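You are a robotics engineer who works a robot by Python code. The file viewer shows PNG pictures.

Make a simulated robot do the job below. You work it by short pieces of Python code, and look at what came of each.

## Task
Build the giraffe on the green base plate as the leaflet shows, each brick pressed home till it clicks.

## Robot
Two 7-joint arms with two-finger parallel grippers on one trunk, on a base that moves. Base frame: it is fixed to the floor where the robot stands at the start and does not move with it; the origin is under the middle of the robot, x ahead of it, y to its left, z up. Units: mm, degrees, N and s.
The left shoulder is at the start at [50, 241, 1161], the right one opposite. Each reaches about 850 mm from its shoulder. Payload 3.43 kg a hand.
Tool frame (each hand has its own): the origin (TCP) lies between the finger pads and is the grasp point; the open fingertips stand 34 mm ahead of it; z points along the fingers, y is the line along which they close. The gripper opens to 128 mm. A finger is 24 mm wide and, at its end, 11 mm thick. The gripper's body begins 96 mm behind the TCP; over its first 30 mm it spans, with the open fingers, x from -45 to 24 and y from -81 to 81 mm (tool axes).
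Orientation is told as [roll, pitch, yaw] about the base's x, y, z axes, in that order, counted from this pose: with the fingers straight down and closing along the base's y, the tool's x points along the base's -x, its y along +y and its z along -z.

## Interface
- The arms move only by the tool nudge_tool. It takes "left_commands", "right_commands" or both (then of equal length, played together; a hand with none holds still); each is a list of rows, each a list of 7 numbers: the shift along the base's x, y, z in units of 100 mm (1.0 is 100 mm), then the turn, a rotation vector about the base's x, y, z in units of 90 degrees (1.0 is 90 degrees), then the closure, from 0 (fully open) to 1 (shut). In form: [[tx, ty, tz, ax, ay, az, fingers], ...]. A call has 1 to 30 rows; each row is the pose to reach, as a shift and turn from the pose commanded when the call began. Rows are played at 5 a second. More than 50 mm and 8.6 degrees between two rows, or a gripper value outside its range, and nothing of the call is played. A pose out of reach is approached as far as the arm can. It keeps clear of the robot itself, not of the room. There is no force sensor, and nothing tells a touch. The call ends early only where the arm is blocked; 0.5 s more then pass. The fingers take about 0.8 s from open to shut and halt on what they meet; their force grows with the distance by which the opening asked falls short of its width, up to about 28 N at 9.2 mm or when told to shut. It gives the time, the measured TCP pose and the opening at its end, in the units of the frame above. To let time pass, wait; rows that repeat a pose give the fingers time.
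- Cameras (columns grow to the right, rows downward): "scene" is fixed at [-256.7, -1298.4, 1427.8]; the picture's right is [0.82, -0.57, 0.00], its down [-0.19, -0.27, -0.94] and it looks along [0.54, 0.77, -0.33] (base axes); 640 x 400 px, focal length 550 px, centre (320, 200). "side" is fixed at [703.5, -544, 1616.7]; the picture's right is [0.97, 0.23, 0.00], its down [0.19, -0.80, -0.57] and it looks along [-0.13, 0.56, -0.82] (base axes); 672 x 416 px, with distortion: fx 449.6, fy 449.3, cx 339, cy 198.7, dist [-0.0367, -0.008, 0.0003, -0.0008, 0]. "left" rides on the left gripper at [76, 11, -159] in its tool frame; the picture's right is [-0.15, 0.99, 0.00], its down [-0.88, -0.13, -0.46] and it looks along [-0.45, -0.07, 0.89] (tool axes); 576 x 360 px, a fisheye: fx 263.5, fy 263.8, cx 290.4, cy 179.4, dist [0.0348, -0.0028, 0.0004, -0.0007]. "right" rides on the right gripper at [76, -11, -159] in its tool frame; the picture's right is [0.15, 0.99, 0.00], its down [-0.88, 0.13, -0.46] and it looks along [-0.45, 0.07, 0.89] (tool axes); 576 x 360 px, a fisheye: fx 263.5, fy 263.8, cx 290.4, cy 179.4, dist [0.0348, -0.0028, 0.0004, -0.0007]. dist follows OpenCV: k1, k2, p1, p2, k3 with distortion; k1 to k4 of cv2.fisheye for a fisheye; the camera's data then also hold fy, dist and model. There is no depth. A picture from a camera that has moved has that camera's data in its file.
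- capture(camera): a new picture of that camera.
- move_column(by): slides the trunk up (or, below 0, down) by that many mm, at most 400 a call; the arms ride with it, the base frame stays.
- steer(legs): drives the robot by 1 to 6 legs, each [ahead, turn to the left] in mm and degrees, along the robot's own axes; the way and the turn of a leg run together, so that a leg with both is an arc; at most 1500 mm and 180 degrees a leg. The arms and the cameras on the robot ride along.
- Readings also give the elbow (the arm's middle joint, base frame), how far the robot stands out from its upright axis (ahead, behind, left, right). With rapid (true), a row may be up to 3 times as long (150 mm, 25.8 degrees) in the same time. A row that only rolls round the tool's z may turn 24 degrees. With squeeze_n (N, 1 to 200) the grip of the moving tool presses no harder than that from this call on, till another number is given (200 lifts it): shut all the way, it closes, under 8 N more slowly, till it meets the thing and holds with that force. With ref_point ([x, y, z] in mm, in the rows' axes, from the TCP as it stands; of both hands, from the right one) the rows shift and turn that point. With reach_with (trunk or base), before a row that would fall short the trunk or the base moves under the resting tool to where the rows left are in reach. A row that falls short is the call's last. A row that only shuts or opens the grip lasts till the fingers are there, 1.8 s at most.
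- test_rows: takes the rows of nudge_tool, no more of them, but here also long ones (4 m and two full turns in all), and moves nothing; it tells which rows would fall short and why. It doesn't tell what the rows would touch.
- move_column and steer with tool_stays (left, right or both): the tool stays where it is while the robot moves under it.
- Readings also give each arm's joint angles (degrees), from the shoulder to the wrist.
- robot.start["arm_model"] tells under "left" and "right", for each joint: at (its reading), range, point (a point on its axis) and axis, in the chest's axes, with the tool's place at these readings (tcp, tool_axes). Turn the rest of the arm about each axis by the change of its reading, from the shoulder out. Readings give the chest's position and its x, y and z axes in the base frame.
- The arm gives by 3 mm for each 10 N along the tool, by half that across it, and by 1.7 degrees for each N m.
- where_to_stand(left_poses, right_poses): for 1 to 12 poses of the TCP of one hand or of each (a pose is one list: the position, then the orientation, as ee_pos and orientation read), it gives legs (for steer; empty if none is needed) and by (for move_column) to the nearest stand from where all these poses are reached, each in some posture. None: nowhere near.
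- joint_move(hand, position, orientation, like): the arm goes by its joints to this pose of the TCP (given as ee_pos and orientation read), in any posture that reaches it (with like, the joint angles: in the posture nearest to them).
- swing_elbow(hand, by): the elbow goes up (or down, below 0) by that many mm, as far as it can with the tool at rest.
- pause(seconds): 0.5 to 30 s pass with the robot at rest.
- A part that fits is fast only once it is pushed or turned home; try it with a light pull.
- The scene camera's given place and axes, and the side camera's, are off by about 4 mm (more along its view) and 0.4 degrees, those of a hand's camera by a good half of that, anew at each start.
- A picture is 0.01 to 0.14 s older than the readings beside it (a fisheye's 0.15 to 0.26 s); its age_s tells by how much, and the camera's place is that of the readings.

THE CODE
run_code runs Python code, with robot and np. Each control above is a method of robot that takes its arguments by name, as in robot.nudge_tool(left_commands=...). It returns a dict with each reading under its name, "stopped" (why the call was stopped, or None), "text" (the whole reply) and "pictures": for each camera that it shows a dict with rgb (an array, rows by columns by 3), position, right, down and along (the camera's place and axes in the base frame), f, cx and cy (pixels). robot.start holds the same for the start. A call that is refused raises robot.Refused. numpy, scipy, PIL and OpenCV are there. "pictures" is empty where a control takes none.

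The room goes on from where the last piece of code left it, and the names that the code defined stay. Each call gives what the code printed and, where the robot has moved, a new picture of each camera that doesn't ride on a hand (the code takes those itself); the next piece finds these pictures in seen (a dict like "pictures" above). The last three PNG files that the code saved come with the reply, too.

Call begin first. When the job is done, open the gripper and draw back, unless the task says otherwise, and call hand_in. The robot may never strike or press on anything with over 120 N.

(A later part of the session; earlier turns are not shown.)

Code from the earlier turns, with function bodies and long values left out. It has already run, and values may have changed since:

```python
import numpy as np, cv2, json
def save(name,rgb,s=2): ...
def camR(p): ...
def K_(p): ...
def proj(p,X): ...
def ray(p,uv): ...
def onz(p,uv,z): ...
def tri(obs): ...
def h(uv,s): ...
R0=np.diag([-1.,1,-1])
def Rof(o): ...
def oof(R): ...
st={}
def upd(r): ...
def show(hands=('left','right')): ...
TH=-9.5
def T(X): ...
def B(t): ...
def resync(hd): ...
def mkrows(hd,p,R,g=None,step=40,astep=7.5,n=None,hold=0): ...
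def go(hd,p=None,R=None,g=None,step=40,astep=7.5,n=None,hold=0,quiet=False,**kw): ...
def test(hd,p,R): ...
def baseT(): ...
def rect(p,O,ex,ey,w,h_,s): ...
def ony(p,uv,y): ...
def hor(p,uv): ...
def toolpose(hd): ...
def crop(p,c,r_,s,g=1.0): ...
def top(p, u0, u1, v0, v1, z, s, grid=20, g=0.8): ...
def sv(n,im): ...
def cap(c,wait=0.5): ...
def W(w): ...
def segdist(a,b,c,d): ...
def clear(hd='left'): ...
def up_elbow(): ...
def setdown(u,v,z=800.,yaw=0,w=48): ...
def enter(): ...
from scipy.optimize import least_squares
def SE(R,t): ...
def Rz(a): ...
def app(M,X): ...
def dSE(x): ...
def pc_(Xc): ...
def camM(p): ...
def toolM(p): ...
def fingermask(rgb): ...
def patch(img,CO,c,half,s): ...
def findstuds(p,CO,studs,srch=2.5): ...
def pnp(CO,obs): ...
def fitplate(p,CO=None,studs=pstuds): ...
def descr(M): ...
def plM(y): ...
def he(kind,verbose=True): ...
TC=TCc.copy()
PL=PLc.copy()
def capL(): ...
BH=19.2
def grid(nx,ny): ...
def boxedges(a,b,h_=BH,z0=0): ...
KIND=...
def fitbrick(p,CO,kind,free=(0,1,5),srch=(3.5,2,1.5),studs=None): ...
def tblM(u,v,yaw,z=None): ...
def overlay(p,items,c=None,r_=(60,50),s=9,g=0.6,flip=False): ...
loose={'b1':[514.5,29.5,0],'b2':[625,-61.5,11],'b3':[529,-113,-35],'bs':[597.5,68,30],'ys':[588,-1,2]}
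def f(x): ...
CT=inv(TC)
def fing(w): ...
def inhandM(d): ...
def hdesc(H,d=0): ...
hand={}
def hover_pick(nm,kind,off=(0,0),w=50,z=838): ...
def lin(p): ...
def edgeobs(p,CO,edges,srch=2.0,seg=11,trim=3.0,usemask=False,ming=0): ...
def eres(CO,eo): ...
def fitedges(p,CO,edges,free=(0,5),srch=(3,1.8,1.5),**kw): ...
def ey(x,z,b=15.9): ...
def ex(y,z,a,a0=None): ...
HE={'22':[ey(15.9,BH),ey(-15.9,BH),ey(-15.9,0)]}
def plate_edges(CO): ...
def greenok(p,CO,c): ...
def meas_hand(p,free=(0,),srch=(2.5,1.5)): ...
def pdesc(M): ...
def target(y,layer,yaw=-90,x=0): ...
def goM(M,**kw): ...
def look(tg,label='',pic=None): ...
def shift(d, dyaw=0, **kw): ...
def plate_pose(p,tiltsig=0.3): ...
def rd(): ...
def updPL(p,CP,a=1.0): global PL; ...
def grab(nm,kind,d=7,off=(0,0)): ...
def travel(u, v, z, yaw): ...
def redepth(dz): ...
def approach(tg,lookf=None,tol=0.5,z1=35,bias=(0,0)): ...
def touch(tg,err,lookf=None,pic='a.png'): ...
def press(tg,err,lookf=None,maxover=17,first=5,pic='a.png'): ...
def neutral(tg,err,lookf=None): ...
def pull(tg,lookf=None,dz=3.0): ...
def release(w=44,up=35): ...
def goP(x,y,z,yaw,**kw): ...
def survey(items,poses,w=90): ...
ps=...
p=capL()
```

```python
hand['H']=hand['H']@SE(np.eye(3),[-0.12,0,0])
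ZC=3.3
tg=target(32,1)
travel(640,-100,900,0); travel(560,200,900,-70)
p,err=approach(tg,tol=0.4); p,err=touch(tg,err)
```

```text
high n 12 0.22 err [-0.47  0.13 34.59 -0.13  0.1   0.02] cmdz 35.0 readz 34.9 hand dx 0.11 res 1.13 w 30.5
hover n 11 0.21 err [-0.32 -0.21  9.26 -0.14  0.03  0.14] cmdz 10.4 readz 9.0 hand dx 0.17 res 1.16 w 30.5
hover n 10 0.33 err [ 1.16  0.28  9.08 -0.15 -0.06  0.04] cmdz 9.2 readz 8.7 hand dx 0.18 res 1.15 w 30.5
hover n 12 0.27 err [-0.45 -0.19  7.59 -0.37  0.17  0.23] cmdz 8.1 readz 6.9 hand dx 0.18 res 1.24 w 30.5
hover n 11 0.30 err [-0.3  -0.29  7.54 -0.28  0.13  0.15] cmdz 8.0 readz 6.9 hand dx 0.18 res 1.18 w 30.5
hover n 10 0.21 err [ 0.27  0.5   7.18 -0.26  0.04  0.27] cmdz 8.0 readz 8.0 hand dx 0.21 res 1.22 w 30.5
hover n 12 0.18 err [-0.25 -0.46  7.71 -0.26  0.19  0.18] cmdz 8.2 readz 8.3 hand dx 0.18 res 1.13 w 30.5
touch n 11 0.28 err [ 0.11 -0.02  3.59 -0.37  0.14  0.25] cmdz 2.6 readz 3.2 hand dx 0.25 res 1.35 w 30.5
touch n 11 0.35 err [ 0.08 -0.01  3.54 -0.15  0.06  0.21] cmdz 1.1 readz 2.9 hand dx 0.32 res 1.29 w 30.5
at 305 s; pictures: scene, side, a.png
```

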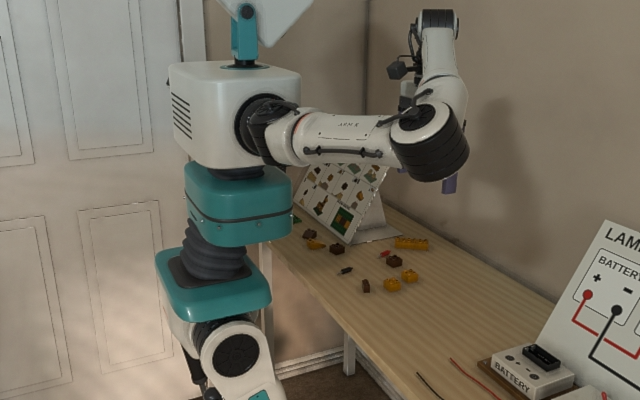

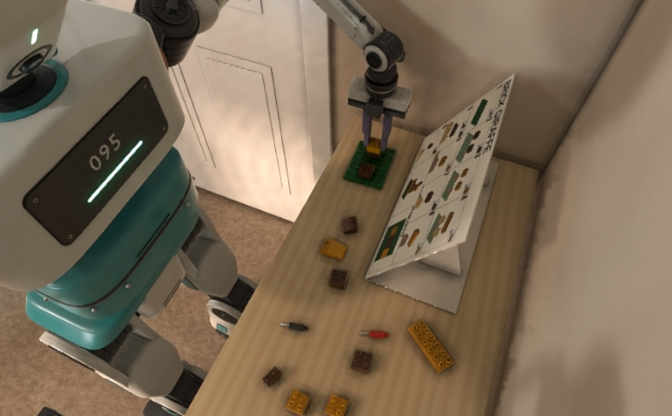

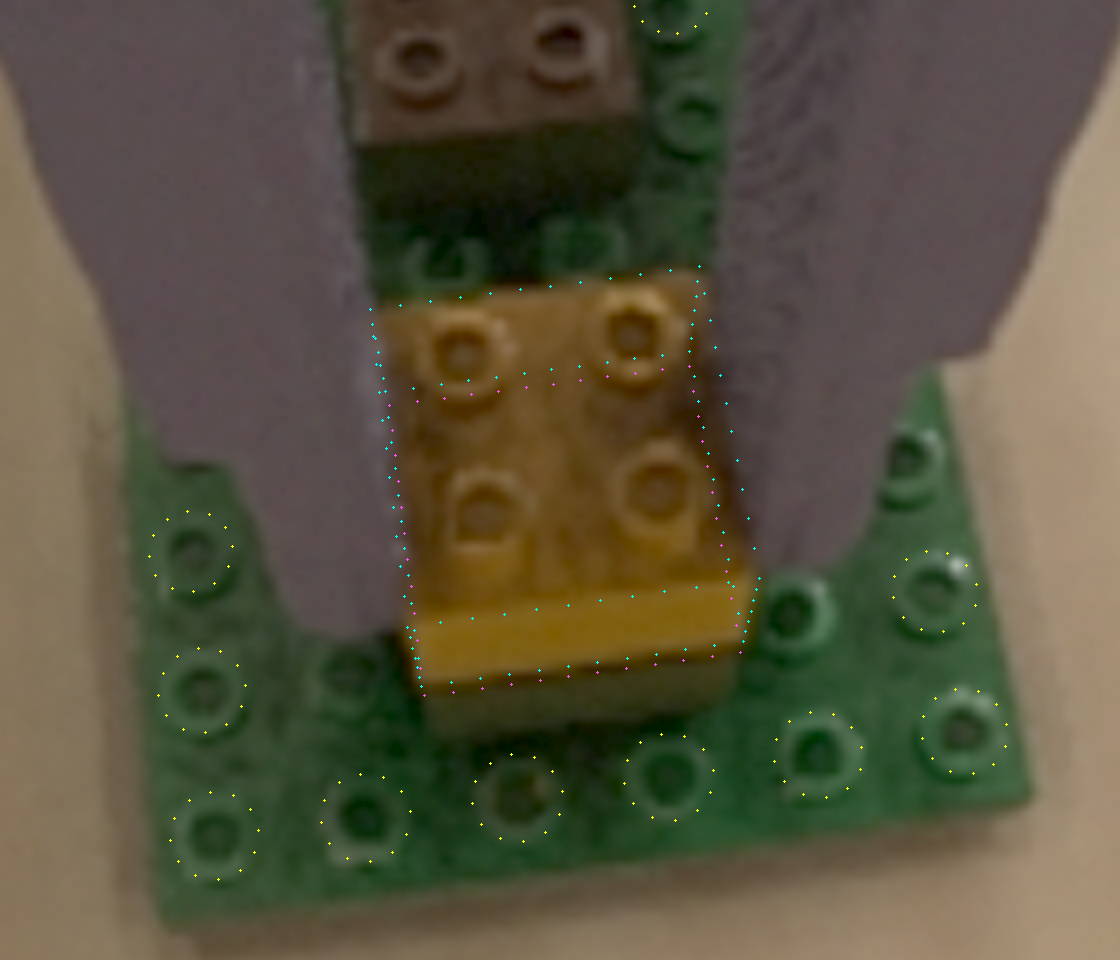

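```python
def press(tg,err,lookf=None,maxover=15,minover=11,first=4,pic='a.png'):
    lookf=lookf or look; z0=err[2]; tot=0
    while True:
        s_=first if tot==0 else 2.5; shift([0,0,-s_],step=2); tot+=s_
        p,err=lookf(tg,f'press {tot}',pic=pic)
        if (z0-err[2]>2.4 and tot>=minover) or tot+1>=maxover: break
    print('dropped',round(z0-err[2],1)); 
    return p,err,z0-err[2]
p,err,drop=press(tg,err)
p,err=neutral(tg,err)
if drop>2.4: p,err=pull(tg)
```

```text
press 4 n 12 0.34 err [-0.   -0.02  0.52 -0.33  0.09  0.24] cmdz -2.9 readz 0.2 hand dx 0.24 res 1.28 w 30.5
press 6.5 n 12 0.35 err [-0.06 -0.09  0.3  -0.39 -0.03  0.25] cmdz -5.4 readz 0.2 hand dx 0.24 res 1.26 w 30.5
press 9.0 n 12 0.34 err [-0.07 -0.05  0.39 -0.44 -0.    0.21] cmdz -7.9 readz 0.1 hand dx 0.25 res 1.27 w 30.5
press 11.5 n 12 0.35 err [-0.07 -0.09  0.33 -0.38 -0.04  0.23] cmdz -10.4 readz 0.1 hand dx 0.25 res 1.32 w 30.5
dropped 3.2
neutral n 12 0.35 err [-0.06 -0.07  0.36 -0.4   0.01  0.22] cmdz 0.3 readz 0.2 hand dx 0.23 res 1.17 w 30.5
pull n 12 0.34 err [-0.05 -0.09  0.26 -0.45  0.15  0.18] cmdz 3.3 readz 2.3 hand dx 0.25 res 1.23 w 30.5
   scene shift px [-1.28 -0.73]
at 312 s; pictures: scene, side, a.png
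```

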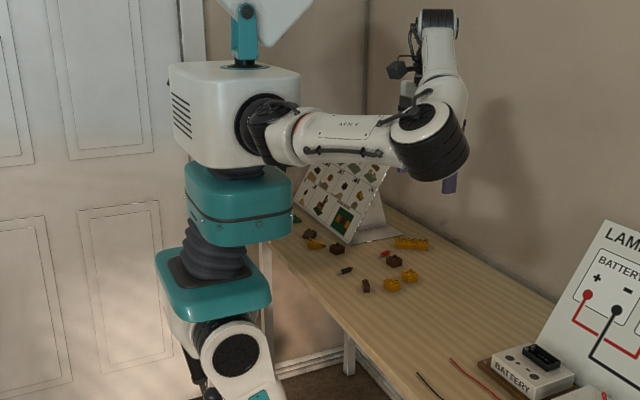

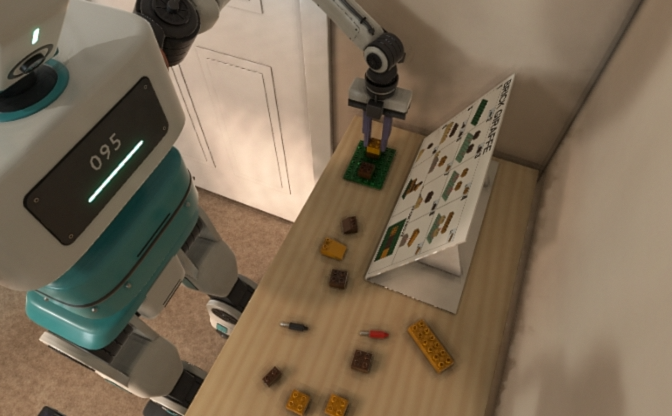

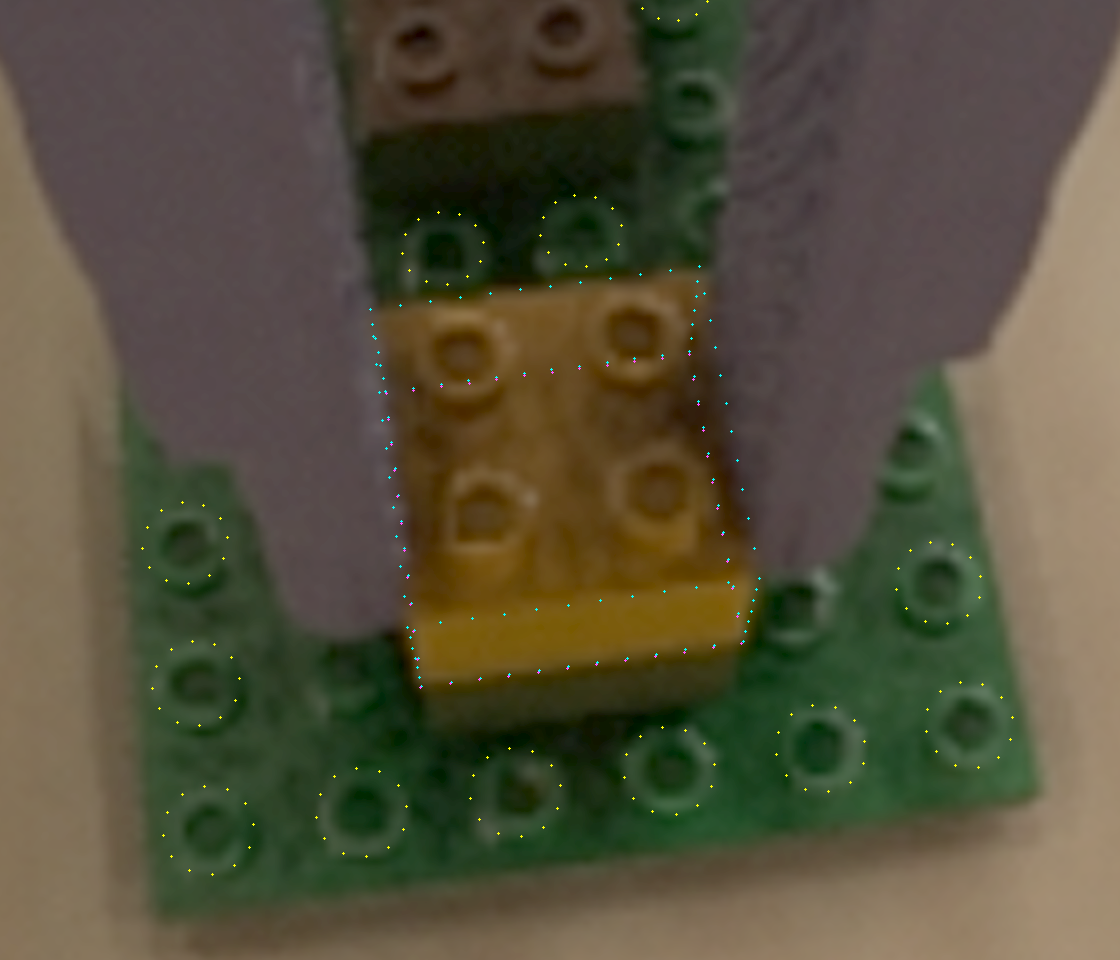

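```python
def after():
    p=capL(); CP,n,e=plate_pose(p); updPL(p,CP); return p
release(); after()
travel(570,270,920,-85); travel(640,-100,900,0); travel(690,-270,870,0)
hover_pick('y2','22'); grab('y2','22',5)
```

```text
PL [577.59 254.33   2.01]
y2 4 0.05 [ 715.29 -286.35   -0.26] q [65.6, -4.3, -80.8, 65.4, 63.2, -89.5, 67.9]
left T [ 715.46 -286.24  803.3 ] o [0.2, 0.0, -9.9] err [ 0.18  0.08 -0.7 ] [ 0.2  -0.03 -0.14] w 50.4 elbT [ 575.34  -21.54 1070.4 ] q [62.7, -5.4, -82.3, 61.5, 61.1, -85.8, 65.8]
gripped w 30.8 d 4.6 [ 2.73 -0.41 -0.   -0.    0.   -0.25] [ 1.04  0.08 -0.41  0.13 -0.32]
lifted  w 30.8 [ 2.36 -0.41 -0.   -0.    0.   -0.25] [ 0.65  0.25 -0.14 -0.56  0.13 -0.16]
   free z,yaw [ 3.36 -0.41 -2.68 -0.    0.   -1.68] [ 0.05  0.01 -0.2  -0.24  0.15  0.25]
at 326 s; pictures: scene, side, hand.png
```

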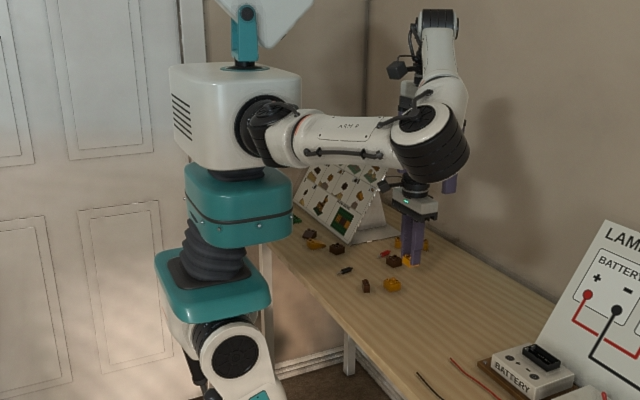

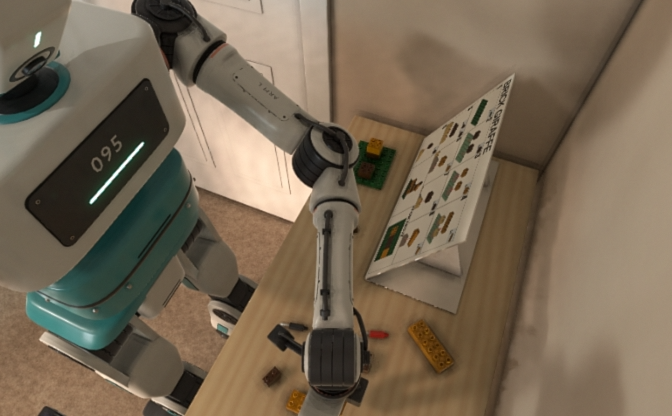

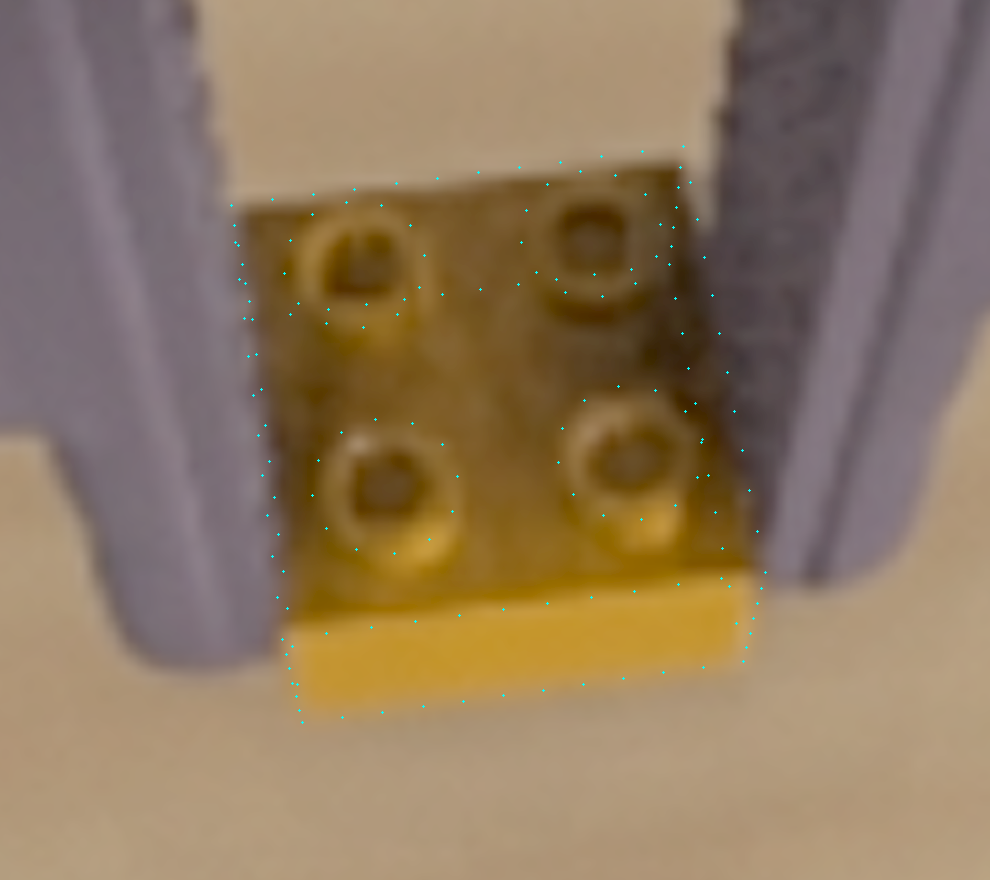

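```python
hand['H']=hand['H']@SE(Rz(-0.6),[0,0,0])
tg=target(-32,1)
travel(640,-100,900,0); travel(560,170,900,-70)
p,err=approach(tg,tol=0.45); p,err=touch(tg,err)
```

```text
high n 26 0.21 err [-1.5   1.43 34.8   0.24 -0.05  0.05] cmdz 35.0 readz 34.4 hand dx 0.08 res 0.67 w 30.8
hover n 24 0.26 err [ 0.99 -0.48  9.44 -0.06 -0.2   0.13] cmdz 10.2 readz 8.9 hand dx 0.16 res 0.72 w 30.7
hover n 24 0.23 err [ 0.21 -0.19  8.44  0.09 -0.06  0.18] cmdz 8.8 readz 8.3 hand dx 0.16 res 0.73 w 30.7
touch n 24 0.17 err [ 0.87 -0.95  4.33 -0.36 -0.11  0.13] cmdz 2.7 readz 4.6 hand dx 0.18 res 0.74 w 30.7
touch n 24 0.18 err [ 0.9  -0.98  4.25 -0.19 -0.1   0.12] cmdz 1.2 readz 4.6 hand dx 0.19 res 0.75 w 30.7
at 337 s; pictures: scene, side, a.png
```

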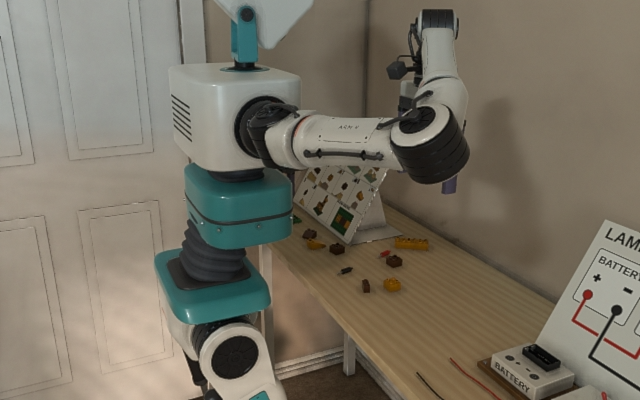

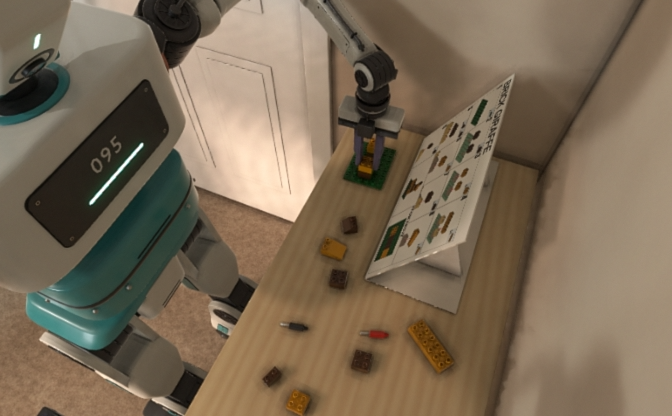

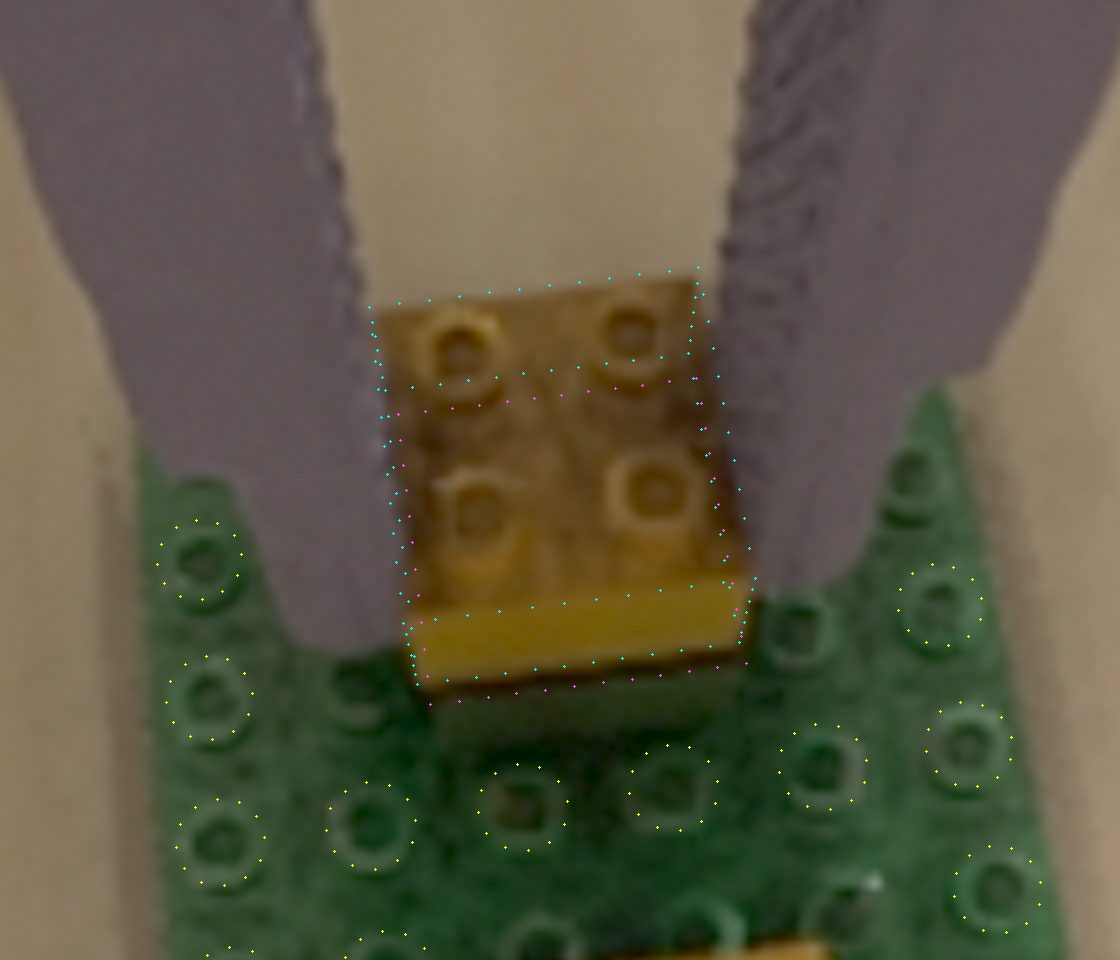

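```python
def retouch(tg,err,lookf=None,tol=0.5,bias=(0,0),n=7,pic='a.png'):
    lookf=lookf or look; p=None; bias=np.array(bias,float)
    for i in range(n):
        e=err[:2]-bias
        if np.hypot(*e)<tol: break
        g=0.8 if i==0 else 0.5
        shift([0,0,5]); shift([-e[0]*g,-e[1]*g,0],dyaw=-err[5]*0.6 if abs(err[5])>0.4 else 0); shift([0,0,-5],step=2)
        p,err=lookf(tg,'retouch',pic=pic)
    return p,err
p,err=retouch(tg,err)
```

```text
retouch n 24 0.23 err [-0.42  0.81  4.49 -0.24 -0.31  0.12] cmdz 1.2 readz 4.7 hand dx 0.23 res 0.78 w 30.7
retouch n 24 0.23 err [-0.07 -0.14  3.26 -0.1  -0.25  0.21] cmdz 1.2 readz 4.1 hand dx 0.24 res 0.82 w 30.7
at 342 s; pictures: scene, side, a.png
```

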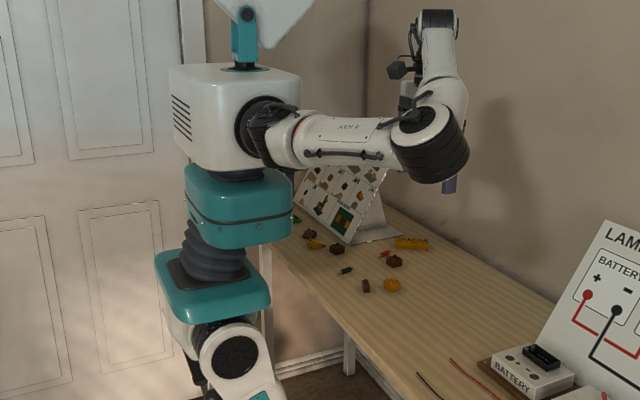

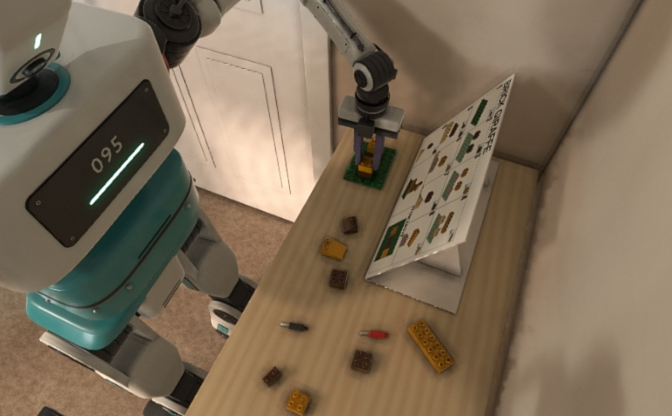

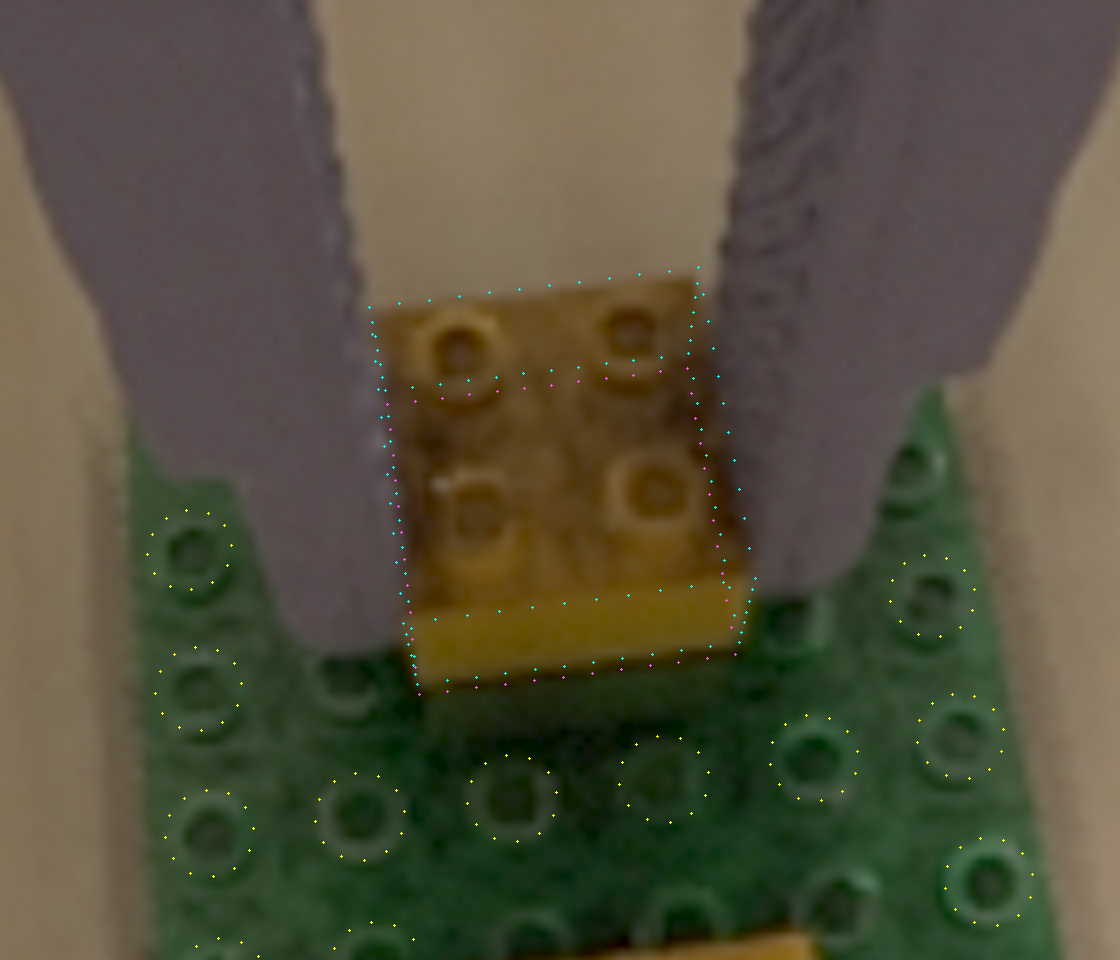

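```python
p,err,drop=press(tg,err)
p,err=neutral(tg,err)
if drop>2.4:
    p,err=pull(tg); release(); after()
    travel(570,200,920,-85)
test('left',B([835,-120,805]),[0,0,TH-35]); print(st['chest position'])
```

```text
press 4 n 24 0.22 err [-0.01 -0.13  0.42  0.06 -0.23  0.2 ] cmdz -2.8 readz 0.8 hand dx 0.27 res 0.90 w 30.7
press 6.5 n 24 0.24 err [-0.04 -0.11  0.16 -0.03 -0.27  0.17] cmdz -5.3 readz 0.6 hand dx 0.27 res 0.89 w 30.7
press 9.0 n 24 0.22 err [-0.04 -0.14  0.12  0.04 -0.28  0.15] cmdz -7.8 readz 0.6 hand dx 0.26 res 0.84 w 30.7
press 11.5 n 24 0.22 err [ 0.   -0.15  0.1   0.15 -0.17  0.1 ] cmdz -10.3 readz 0.5 hand dx 0.31 res 0.88 w 30.7
dropped 3.2
neutral n 24 0.23 err [-0.02 -0.12  0.14  0.05 -0.15  0.09] cmdz 0.1 readz 0.7 hand dx 0.29 res 0.87 w 30.7
pull n 24 0.22 err [-0.04 -0.09  0.19 -0.06 -0.24  0.07] cmdz 3.1 readz 3.6 hand dx 0.30 res 0.87 w 30.7
   scene shift px [-2.22 -0.56]
PL [577.58 254.34   2.06]
every row is in reach
[216.1, -253.0, 1208.1]
at 353 s; pictures: scene, side, a.png
```

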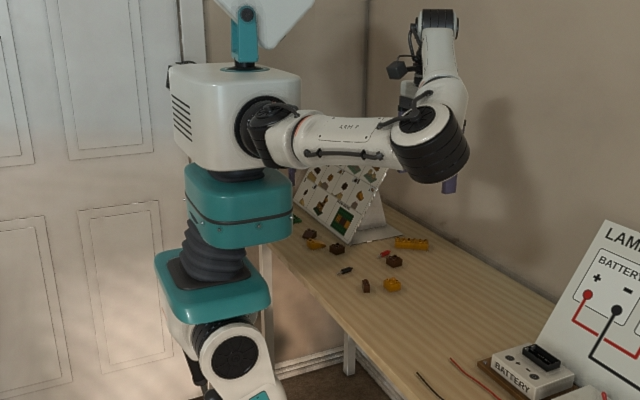

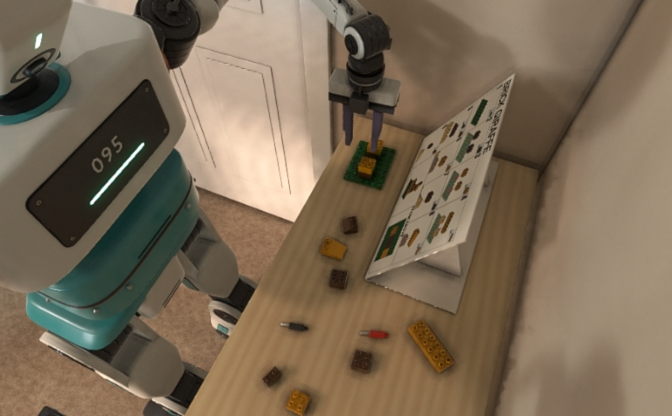

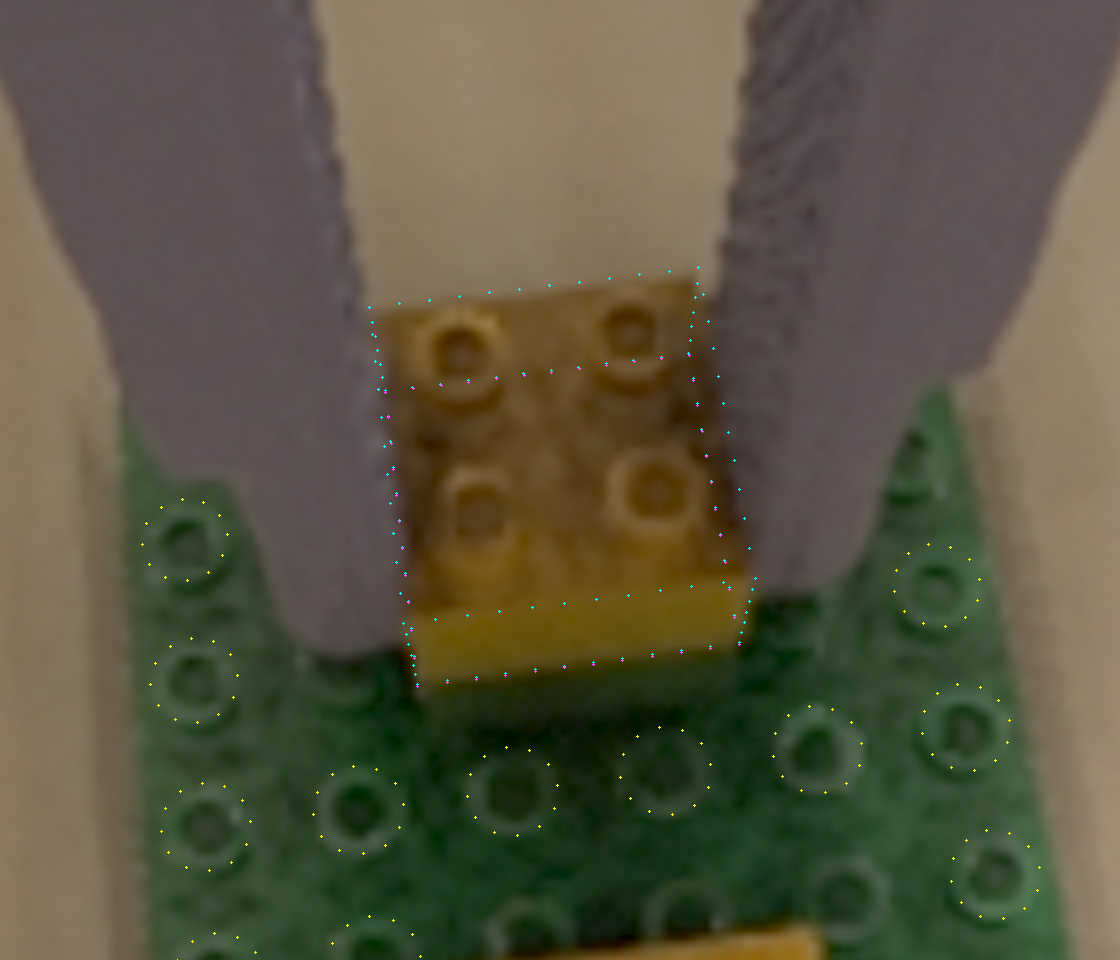

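```python
travel(620,-60,920,-40); travel(740,-160,900,-35)
travel(830,-128,880,-35); print(clear(),T(st['left_elbow']))
loose['y26']=[838,-122,-35]
go('left',g=W(50),quiet=True); p=capL()
sv('a.png',top(p,760,920,-200,-40,788.5,6,g=0.7))
```

```text
{'forearm': np.float64(110.9), 't': np.float64(0.2), 'cam_n': np.float64(-75.2), 'cam_v': -73, 'cam_z': 1052, 'wall': np.float64(891.3), 'chest': 1209.8} [ 600.95   65.99 1123.8 ]
at 358 s; pictures: scene, side, a.png
```

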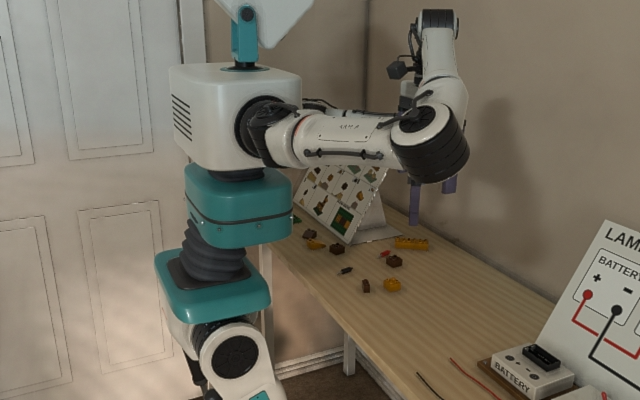

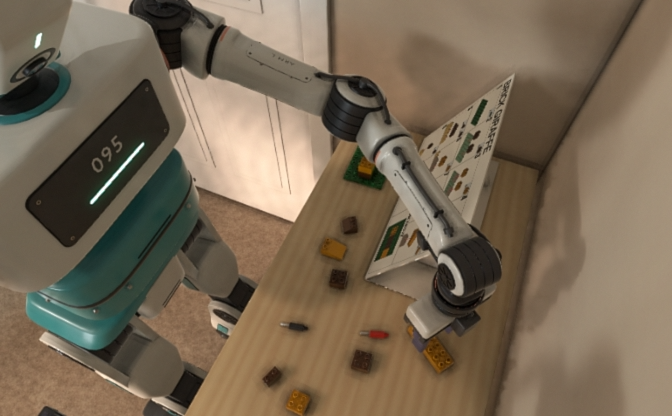

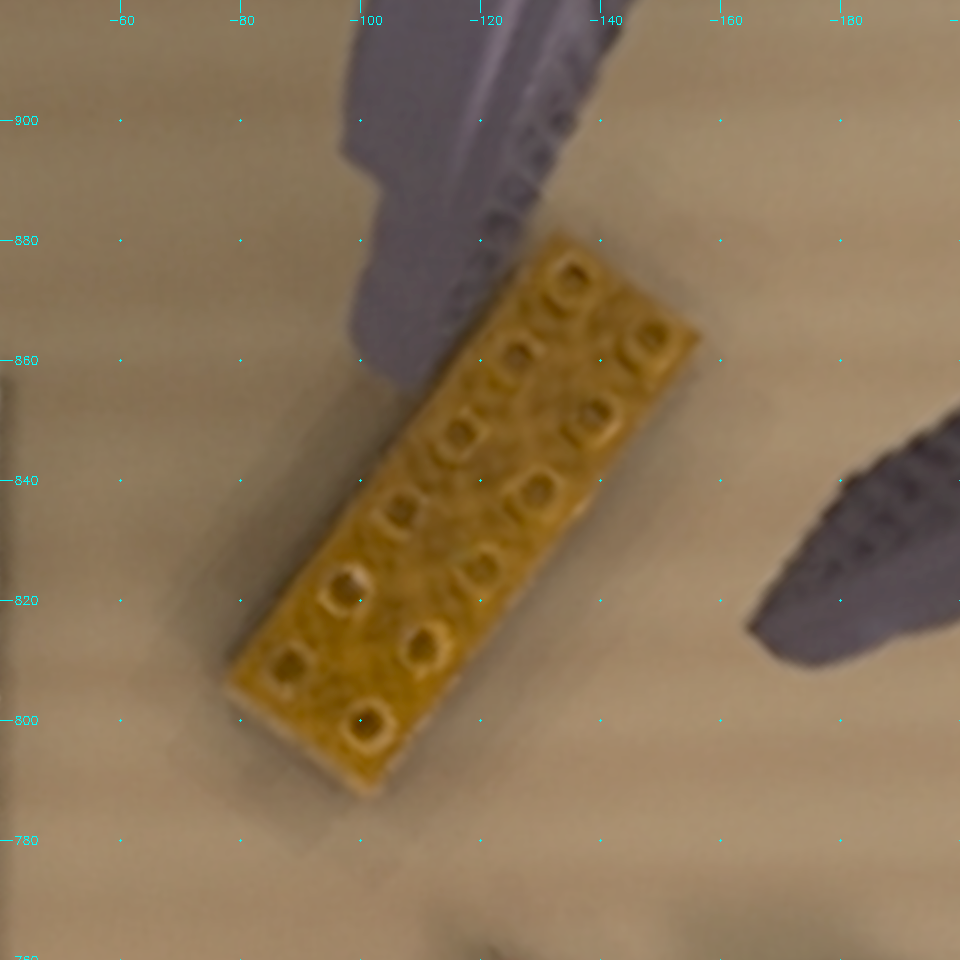

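```python
loose['y26']=[836.4,-118.5,-36]
HE['26']=[ey(47.9,BH),ey(-47.9,BH),ey(-47.9,0)]
p,CO,e=hover_pick('y26','26',off=(14,0),z=840); print(clear())
u,v,yaw=loose['y26']; o=Rz(yaw)@np.array([14,0,0])
go('left',B([u+o[0],v+o[1],820]),[0,0,TH+yaw]); print(clear())
go('left',B([u+o[0],v+o[1],805]),step=8); print(clear())
sv('b.png',crop(cap('side',0),(440,280),(80,90),5)[0])
go('left',g=W(16),hold=3)
go('left',B([u+o[0],v+o[1]-3,815]),quiet=True)
go('left',B([818+o[0],-178+o[1],815]),step=20,quiet=True)
go('left',B([818+o[0],-178+o[1],805]),step=5,hold=1)
go('left',g=W(50),hold=2,quiet=True)
go('left',B([818+o[0],-178+o[1],840]),quiet=True)
loose['y26']=[818,-178,yaw]
p,CO,e=hover_pick('y26','26')
sv('a.png',overlay(p,[(CO,KIND['26']['st'],KIND['26']['E'])],r_=(70,70),s=7,flip=True))
```

```text
y26 12 0.17 [ 835.79 -118.35  -36.19] q [71.0, 5.2, -76.3, 43.2, 68.7, -84.0, 0.8]
{'forearm': np.float64(84.3), 't': np.float64(0.2), 'cam_n': np.float64(-39.1), 'cam_v': -71, 'cam_z': 1011, 'wall': np.float64(909.4), 'chest': 1209.8}
left T [ 847.13 -127.33  817.9 ] o [-0.2, -0.1, -45.5] err [-0.07 -0.71 -2.1 ] [-0.21  0.07  0.19] w 49.8 elbT [ 596.73   28.18 1102.  ] q [69.4, 4.1, -76.5, 40.4, 67.9, -81.8, -0.6]
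{'forearm': np.float64(76.5), 't': np.float64(0.2), 'cam_n': np.float64(-30.0), 'cam_v': -71, 'cam_z': 990, 'wall': np.float64(907.8), 'chest': 1209.8}
left T [ 846.69 -126.49  803.  ] o [-0.2, -0.1, -45.5] err [-0.37  0.19 -2.  ] [-0.21  0.07  0.19] w 49.8 elbT [ 594.66   26.   1099.6 ] q [68.3, 3.0, -76.6, 38.1, 67.3, -80.1, -1.7]
{'forearm': np.float64(72.3), 't': np.float64(0.2), 'cam_n': np.float64(-22.9), 'cam_v': -70, 'cam_z': 975, 'wall': np.float64(907.3), 'chest': 1209.8}
left T [ 846.66 -126.29  803.  ] o [-0.2, -0.1, -45.5] err [-0.37  0.39 -2.  ] [-0.21  0.07  0.19] w 30.5 elbT [ 594.66   26.   1099.6 ] q [68.2, 3.0, -76.6, 38.1, 67.3, -80.1, -1.7]
left T [ 830.75 -185.73  804.2 ] o [-0.2, -0.1, -45.5] err [ 1.52  0.29 -0.8 ] [-0.21  0.07  0.19] w 30.5 elbT [ 590.92  -11.63 1101.6 ] q [68.7, -3.6, -79.2, 36.3, 67.8, -79.8, 3.8]
y26 12 0.19 [ 818.9  -178.41  -36.63] q [69.8, 2.8, -77.8, 50.0, 67.7, -85.2, 9.8]
at 368 s; pictures: scene, side, b.png, a.png
```

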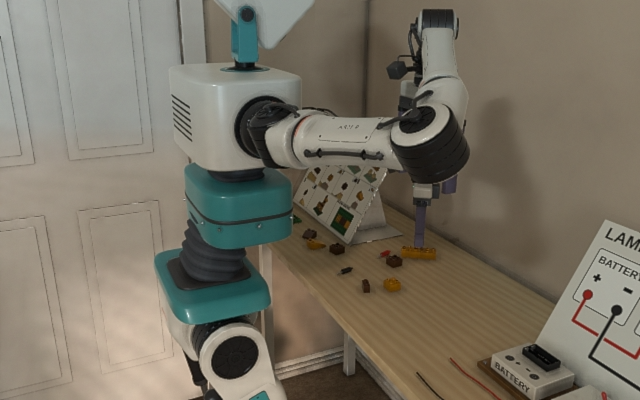

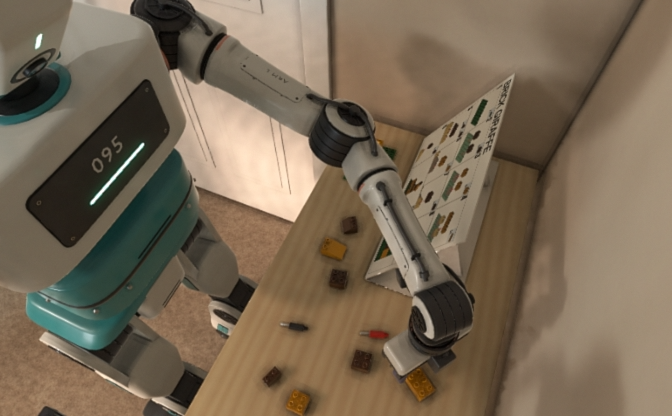

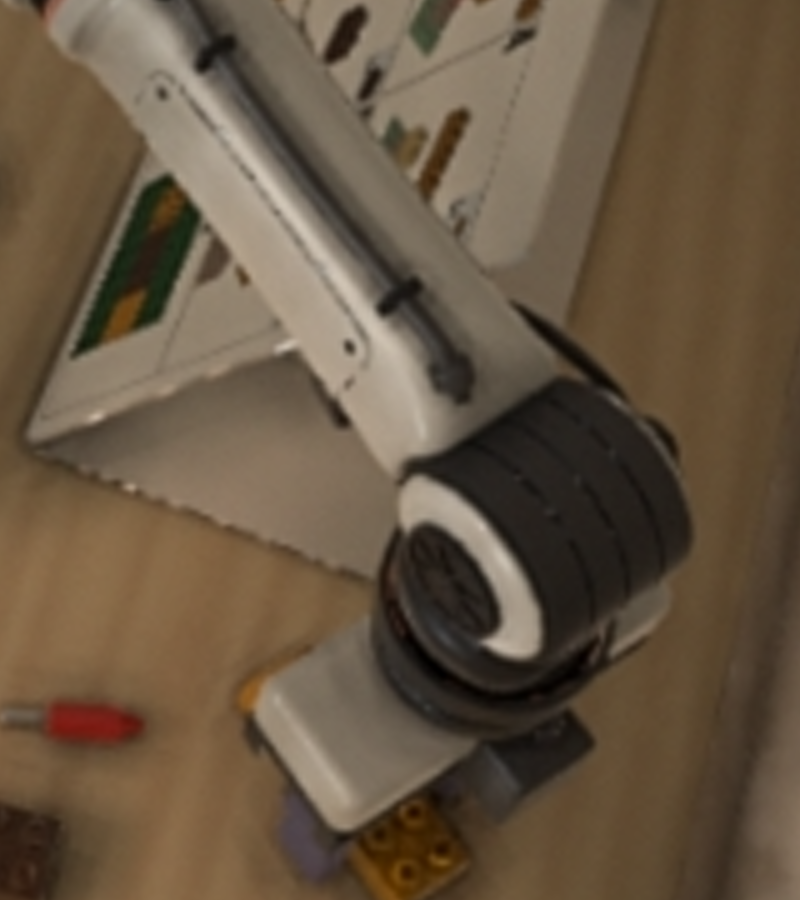

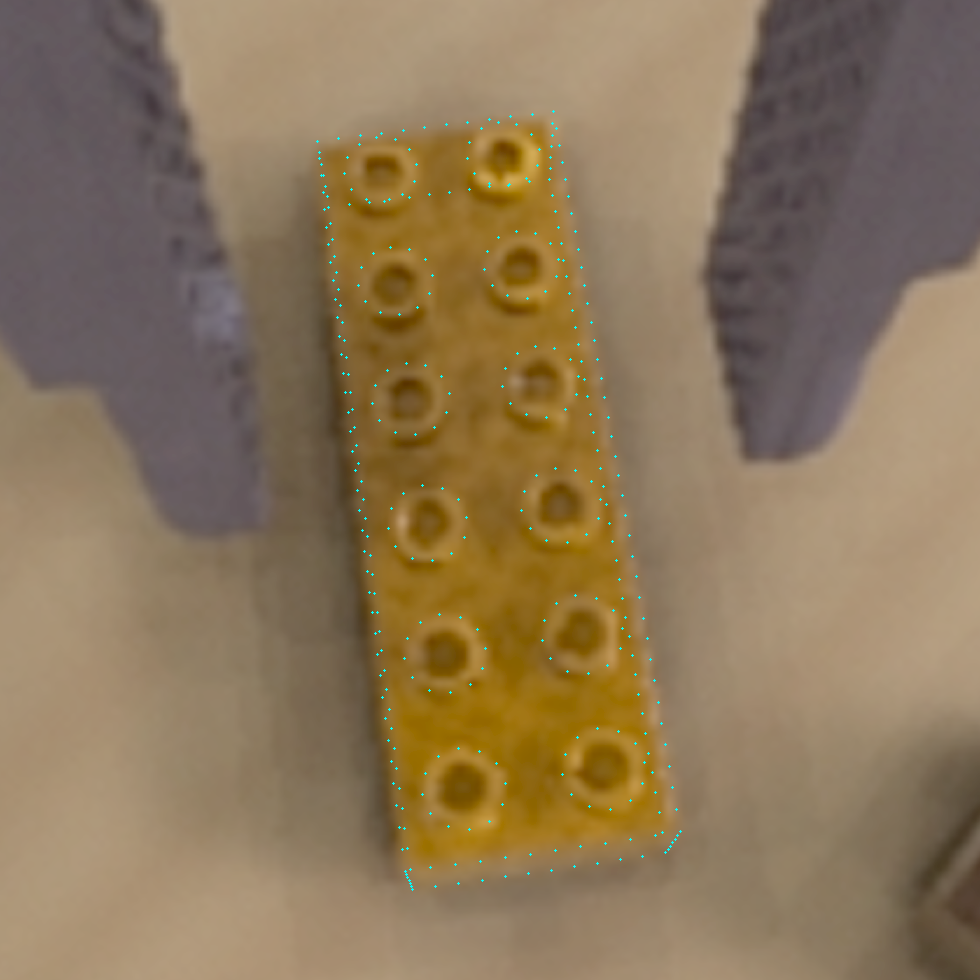

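```python
grab('y26','26',5.5)
def hfit26(p,free=(0,1,2,5)):
    CO,obs,e=fitbrick(p,CT@hand['H'],'26',free=free,srch=(2.5,1.5)); print('rings',free,len(obs),round(e,2),hdesc(TC@CO,hand['d'])); return CO
p=hand['p']; hfit26(p,(0,1,5)); hfit26(p); hfit26(p,(0,1,2,4,5))
travel(740,-180,900,-35); travel(620,-60,920,-50); travel(560,150,920,-80)
p=capL(); hfit26(p,(0,1,5)); hfit26(p); hfit26(p,(0,1,2,4,5))
```

```text
left T [ 817.03 -178.9   803.  ] o [-0.2, -0.1, -45.9] err [-1.92 -0.18 -1.5 ] [-0.21  0.07  0.23] w 50.5 elbT [ 590.73   13.79 1092.4 ] q [67.2, 1.0, -78.4, 45.2, 66.2, -81.5, 7.1]
gripped w 30.6 d 4.7 [-0.68 -0.39  0.   -0.    0.   -0.25] [-0.83 -0.87  0.14  0.    0.98]
lifted  w 30.6 [-0.08 -0.4   0.   -0.    0.   -0.25] [ 0.05 -0.05]
   free z,yaw [-0.08 -0.4  -0.    0.    0.   -0.62] [ 0. -0.]
rings (0, 1, 5) 12 0.42 [ 1.05 -0.51  0.   -0.    0.   -0.33]
rings (0, 1, 2, 5) 12 0.25 [ 1.82 -0.64 -2.13  0.    0.   -0.3 ]
rings (0, 1, 2, 4, 5) 12 0.26 [ 1.42 -0.61 -1.59 -0.    0.5  -0.32]
rings (0, 1, 5) 12 0.39 [ 0.98 -0.39  0.   -0.    0.   -0.3 ]
rings (0, 1, 2, 5) 12 0.23 [ 1.75 -0.5  -2.   -0.    0.   -0.25]
rings (0, 1, 2, 4, 5) 12 0.23 [ 1.72 -0.49 -1.96 -0.    0.03 -0.26]
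at 377 s; pictures: scene, side, hand.png
```

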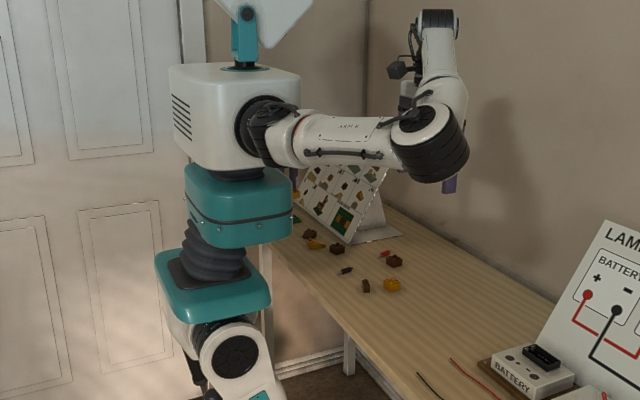

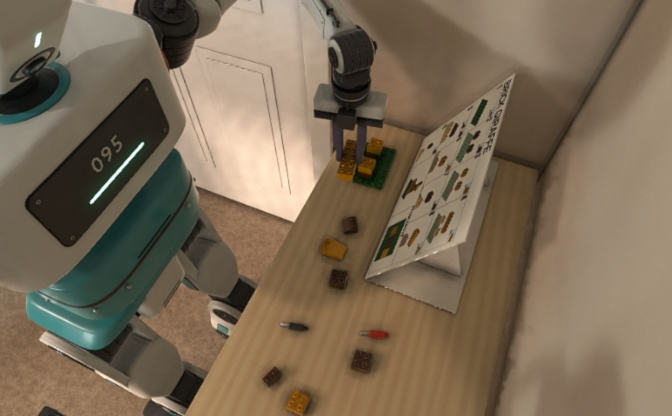

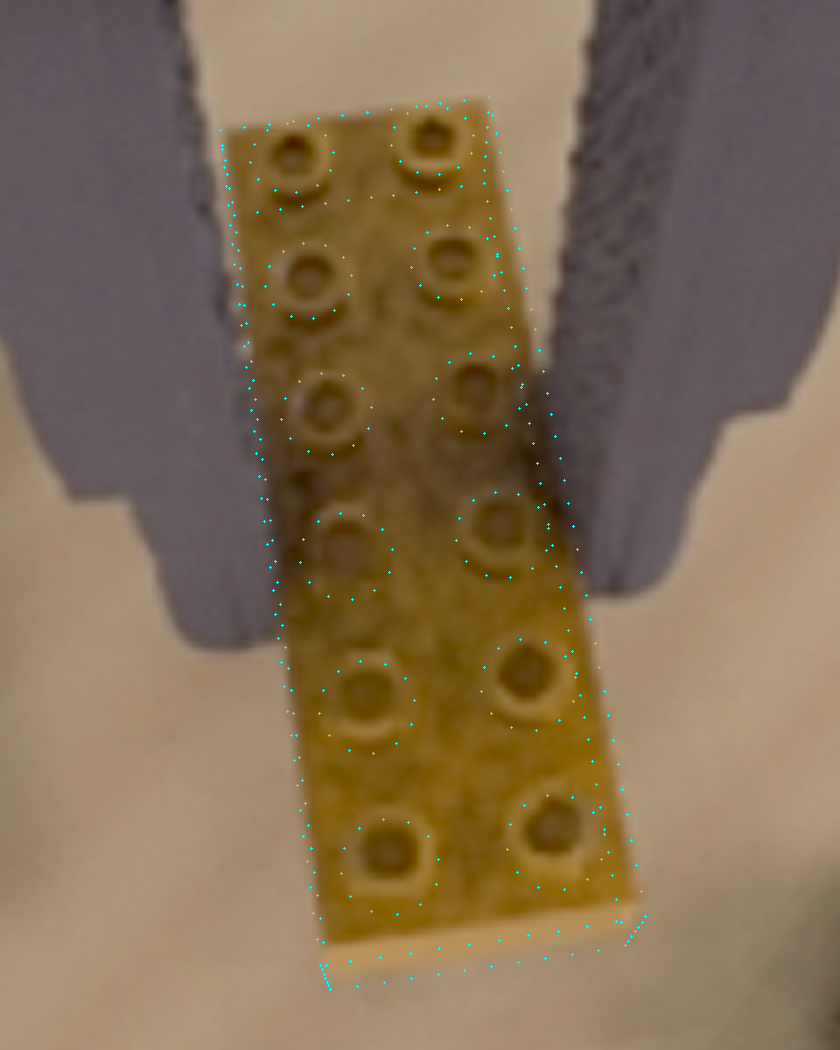

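```python
hand['H']=TC@hfit26(p); hand['d']=6.7
def meas_hand(p,free=(0,),srch=(2.5,1.5)):
    if hand['kind']=='26':
        CO,obs,e=fitbrick(p,CT@hand['H'],'26',free=(0,1,5),srch=srch); return CO,np.array([e])
    CO,eo,res=fitedges(p,CT@hand['H'],HE[hand['kind']],free=free,srch=srch)
    return CO,res if len(res) else np.array([9.])
tg=target(0,2)
p,err=approach(tg,tol=0.5); p,err=touch(tg,err)
```

```text
rings (0, 1, 2, 5) 12 0.23 [ 1.75 -0.5  -2.   -0.    0.   -0.25]
high n 14 0.21 err [-0.93  0.9  32.45  0.25 -0.03  0.05] cmdz 35.0 readz 32.0 hand dx 0.03 res 0.25 w 30.6
hover n 16 0.23 err [-0.7  -0.53 10.86  0.36  0.08  0.11] cmdz 12.5 readz 9.9 hand dx 0.06 res 0.25 w 30.6
hover n 13 0.17 err [ 0.67 -0.16  9.87  0.43  0.09  0.06] cmdz 10.2 readz 8.8 hand dx 0.06 res 0.24 w 30.6
hover n 14 0.26 err [ 0.48 -0.15  7.14  0.18  0.    0.07] cmdz 8.5 readz 7.3 hand dx 0.06 res 0.23 w 30.6
hover n 14 0.26 err [ 0.46 -0.07  7.38  0.17 -0.08  0.11] cmdz 8.8 readz 7.4 hand dx 0.06 res 0.23 w 30.6
touch n 14 0.23 err [ 0.71 -0.03  3.54  0.24  0.16 -0.01] cmdz 3.7 readz 3.2 hand dx 0.06 res 0.23 w 30.6
touch n 14 0.23 err [0.62 0.01 3.52 0.09 0.07 0.02] cmdz 2.2 readz 3.1 hand dx 0.06 res 0.23 w 30.6
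at 385 s; pictures: scene, side, a.png
```

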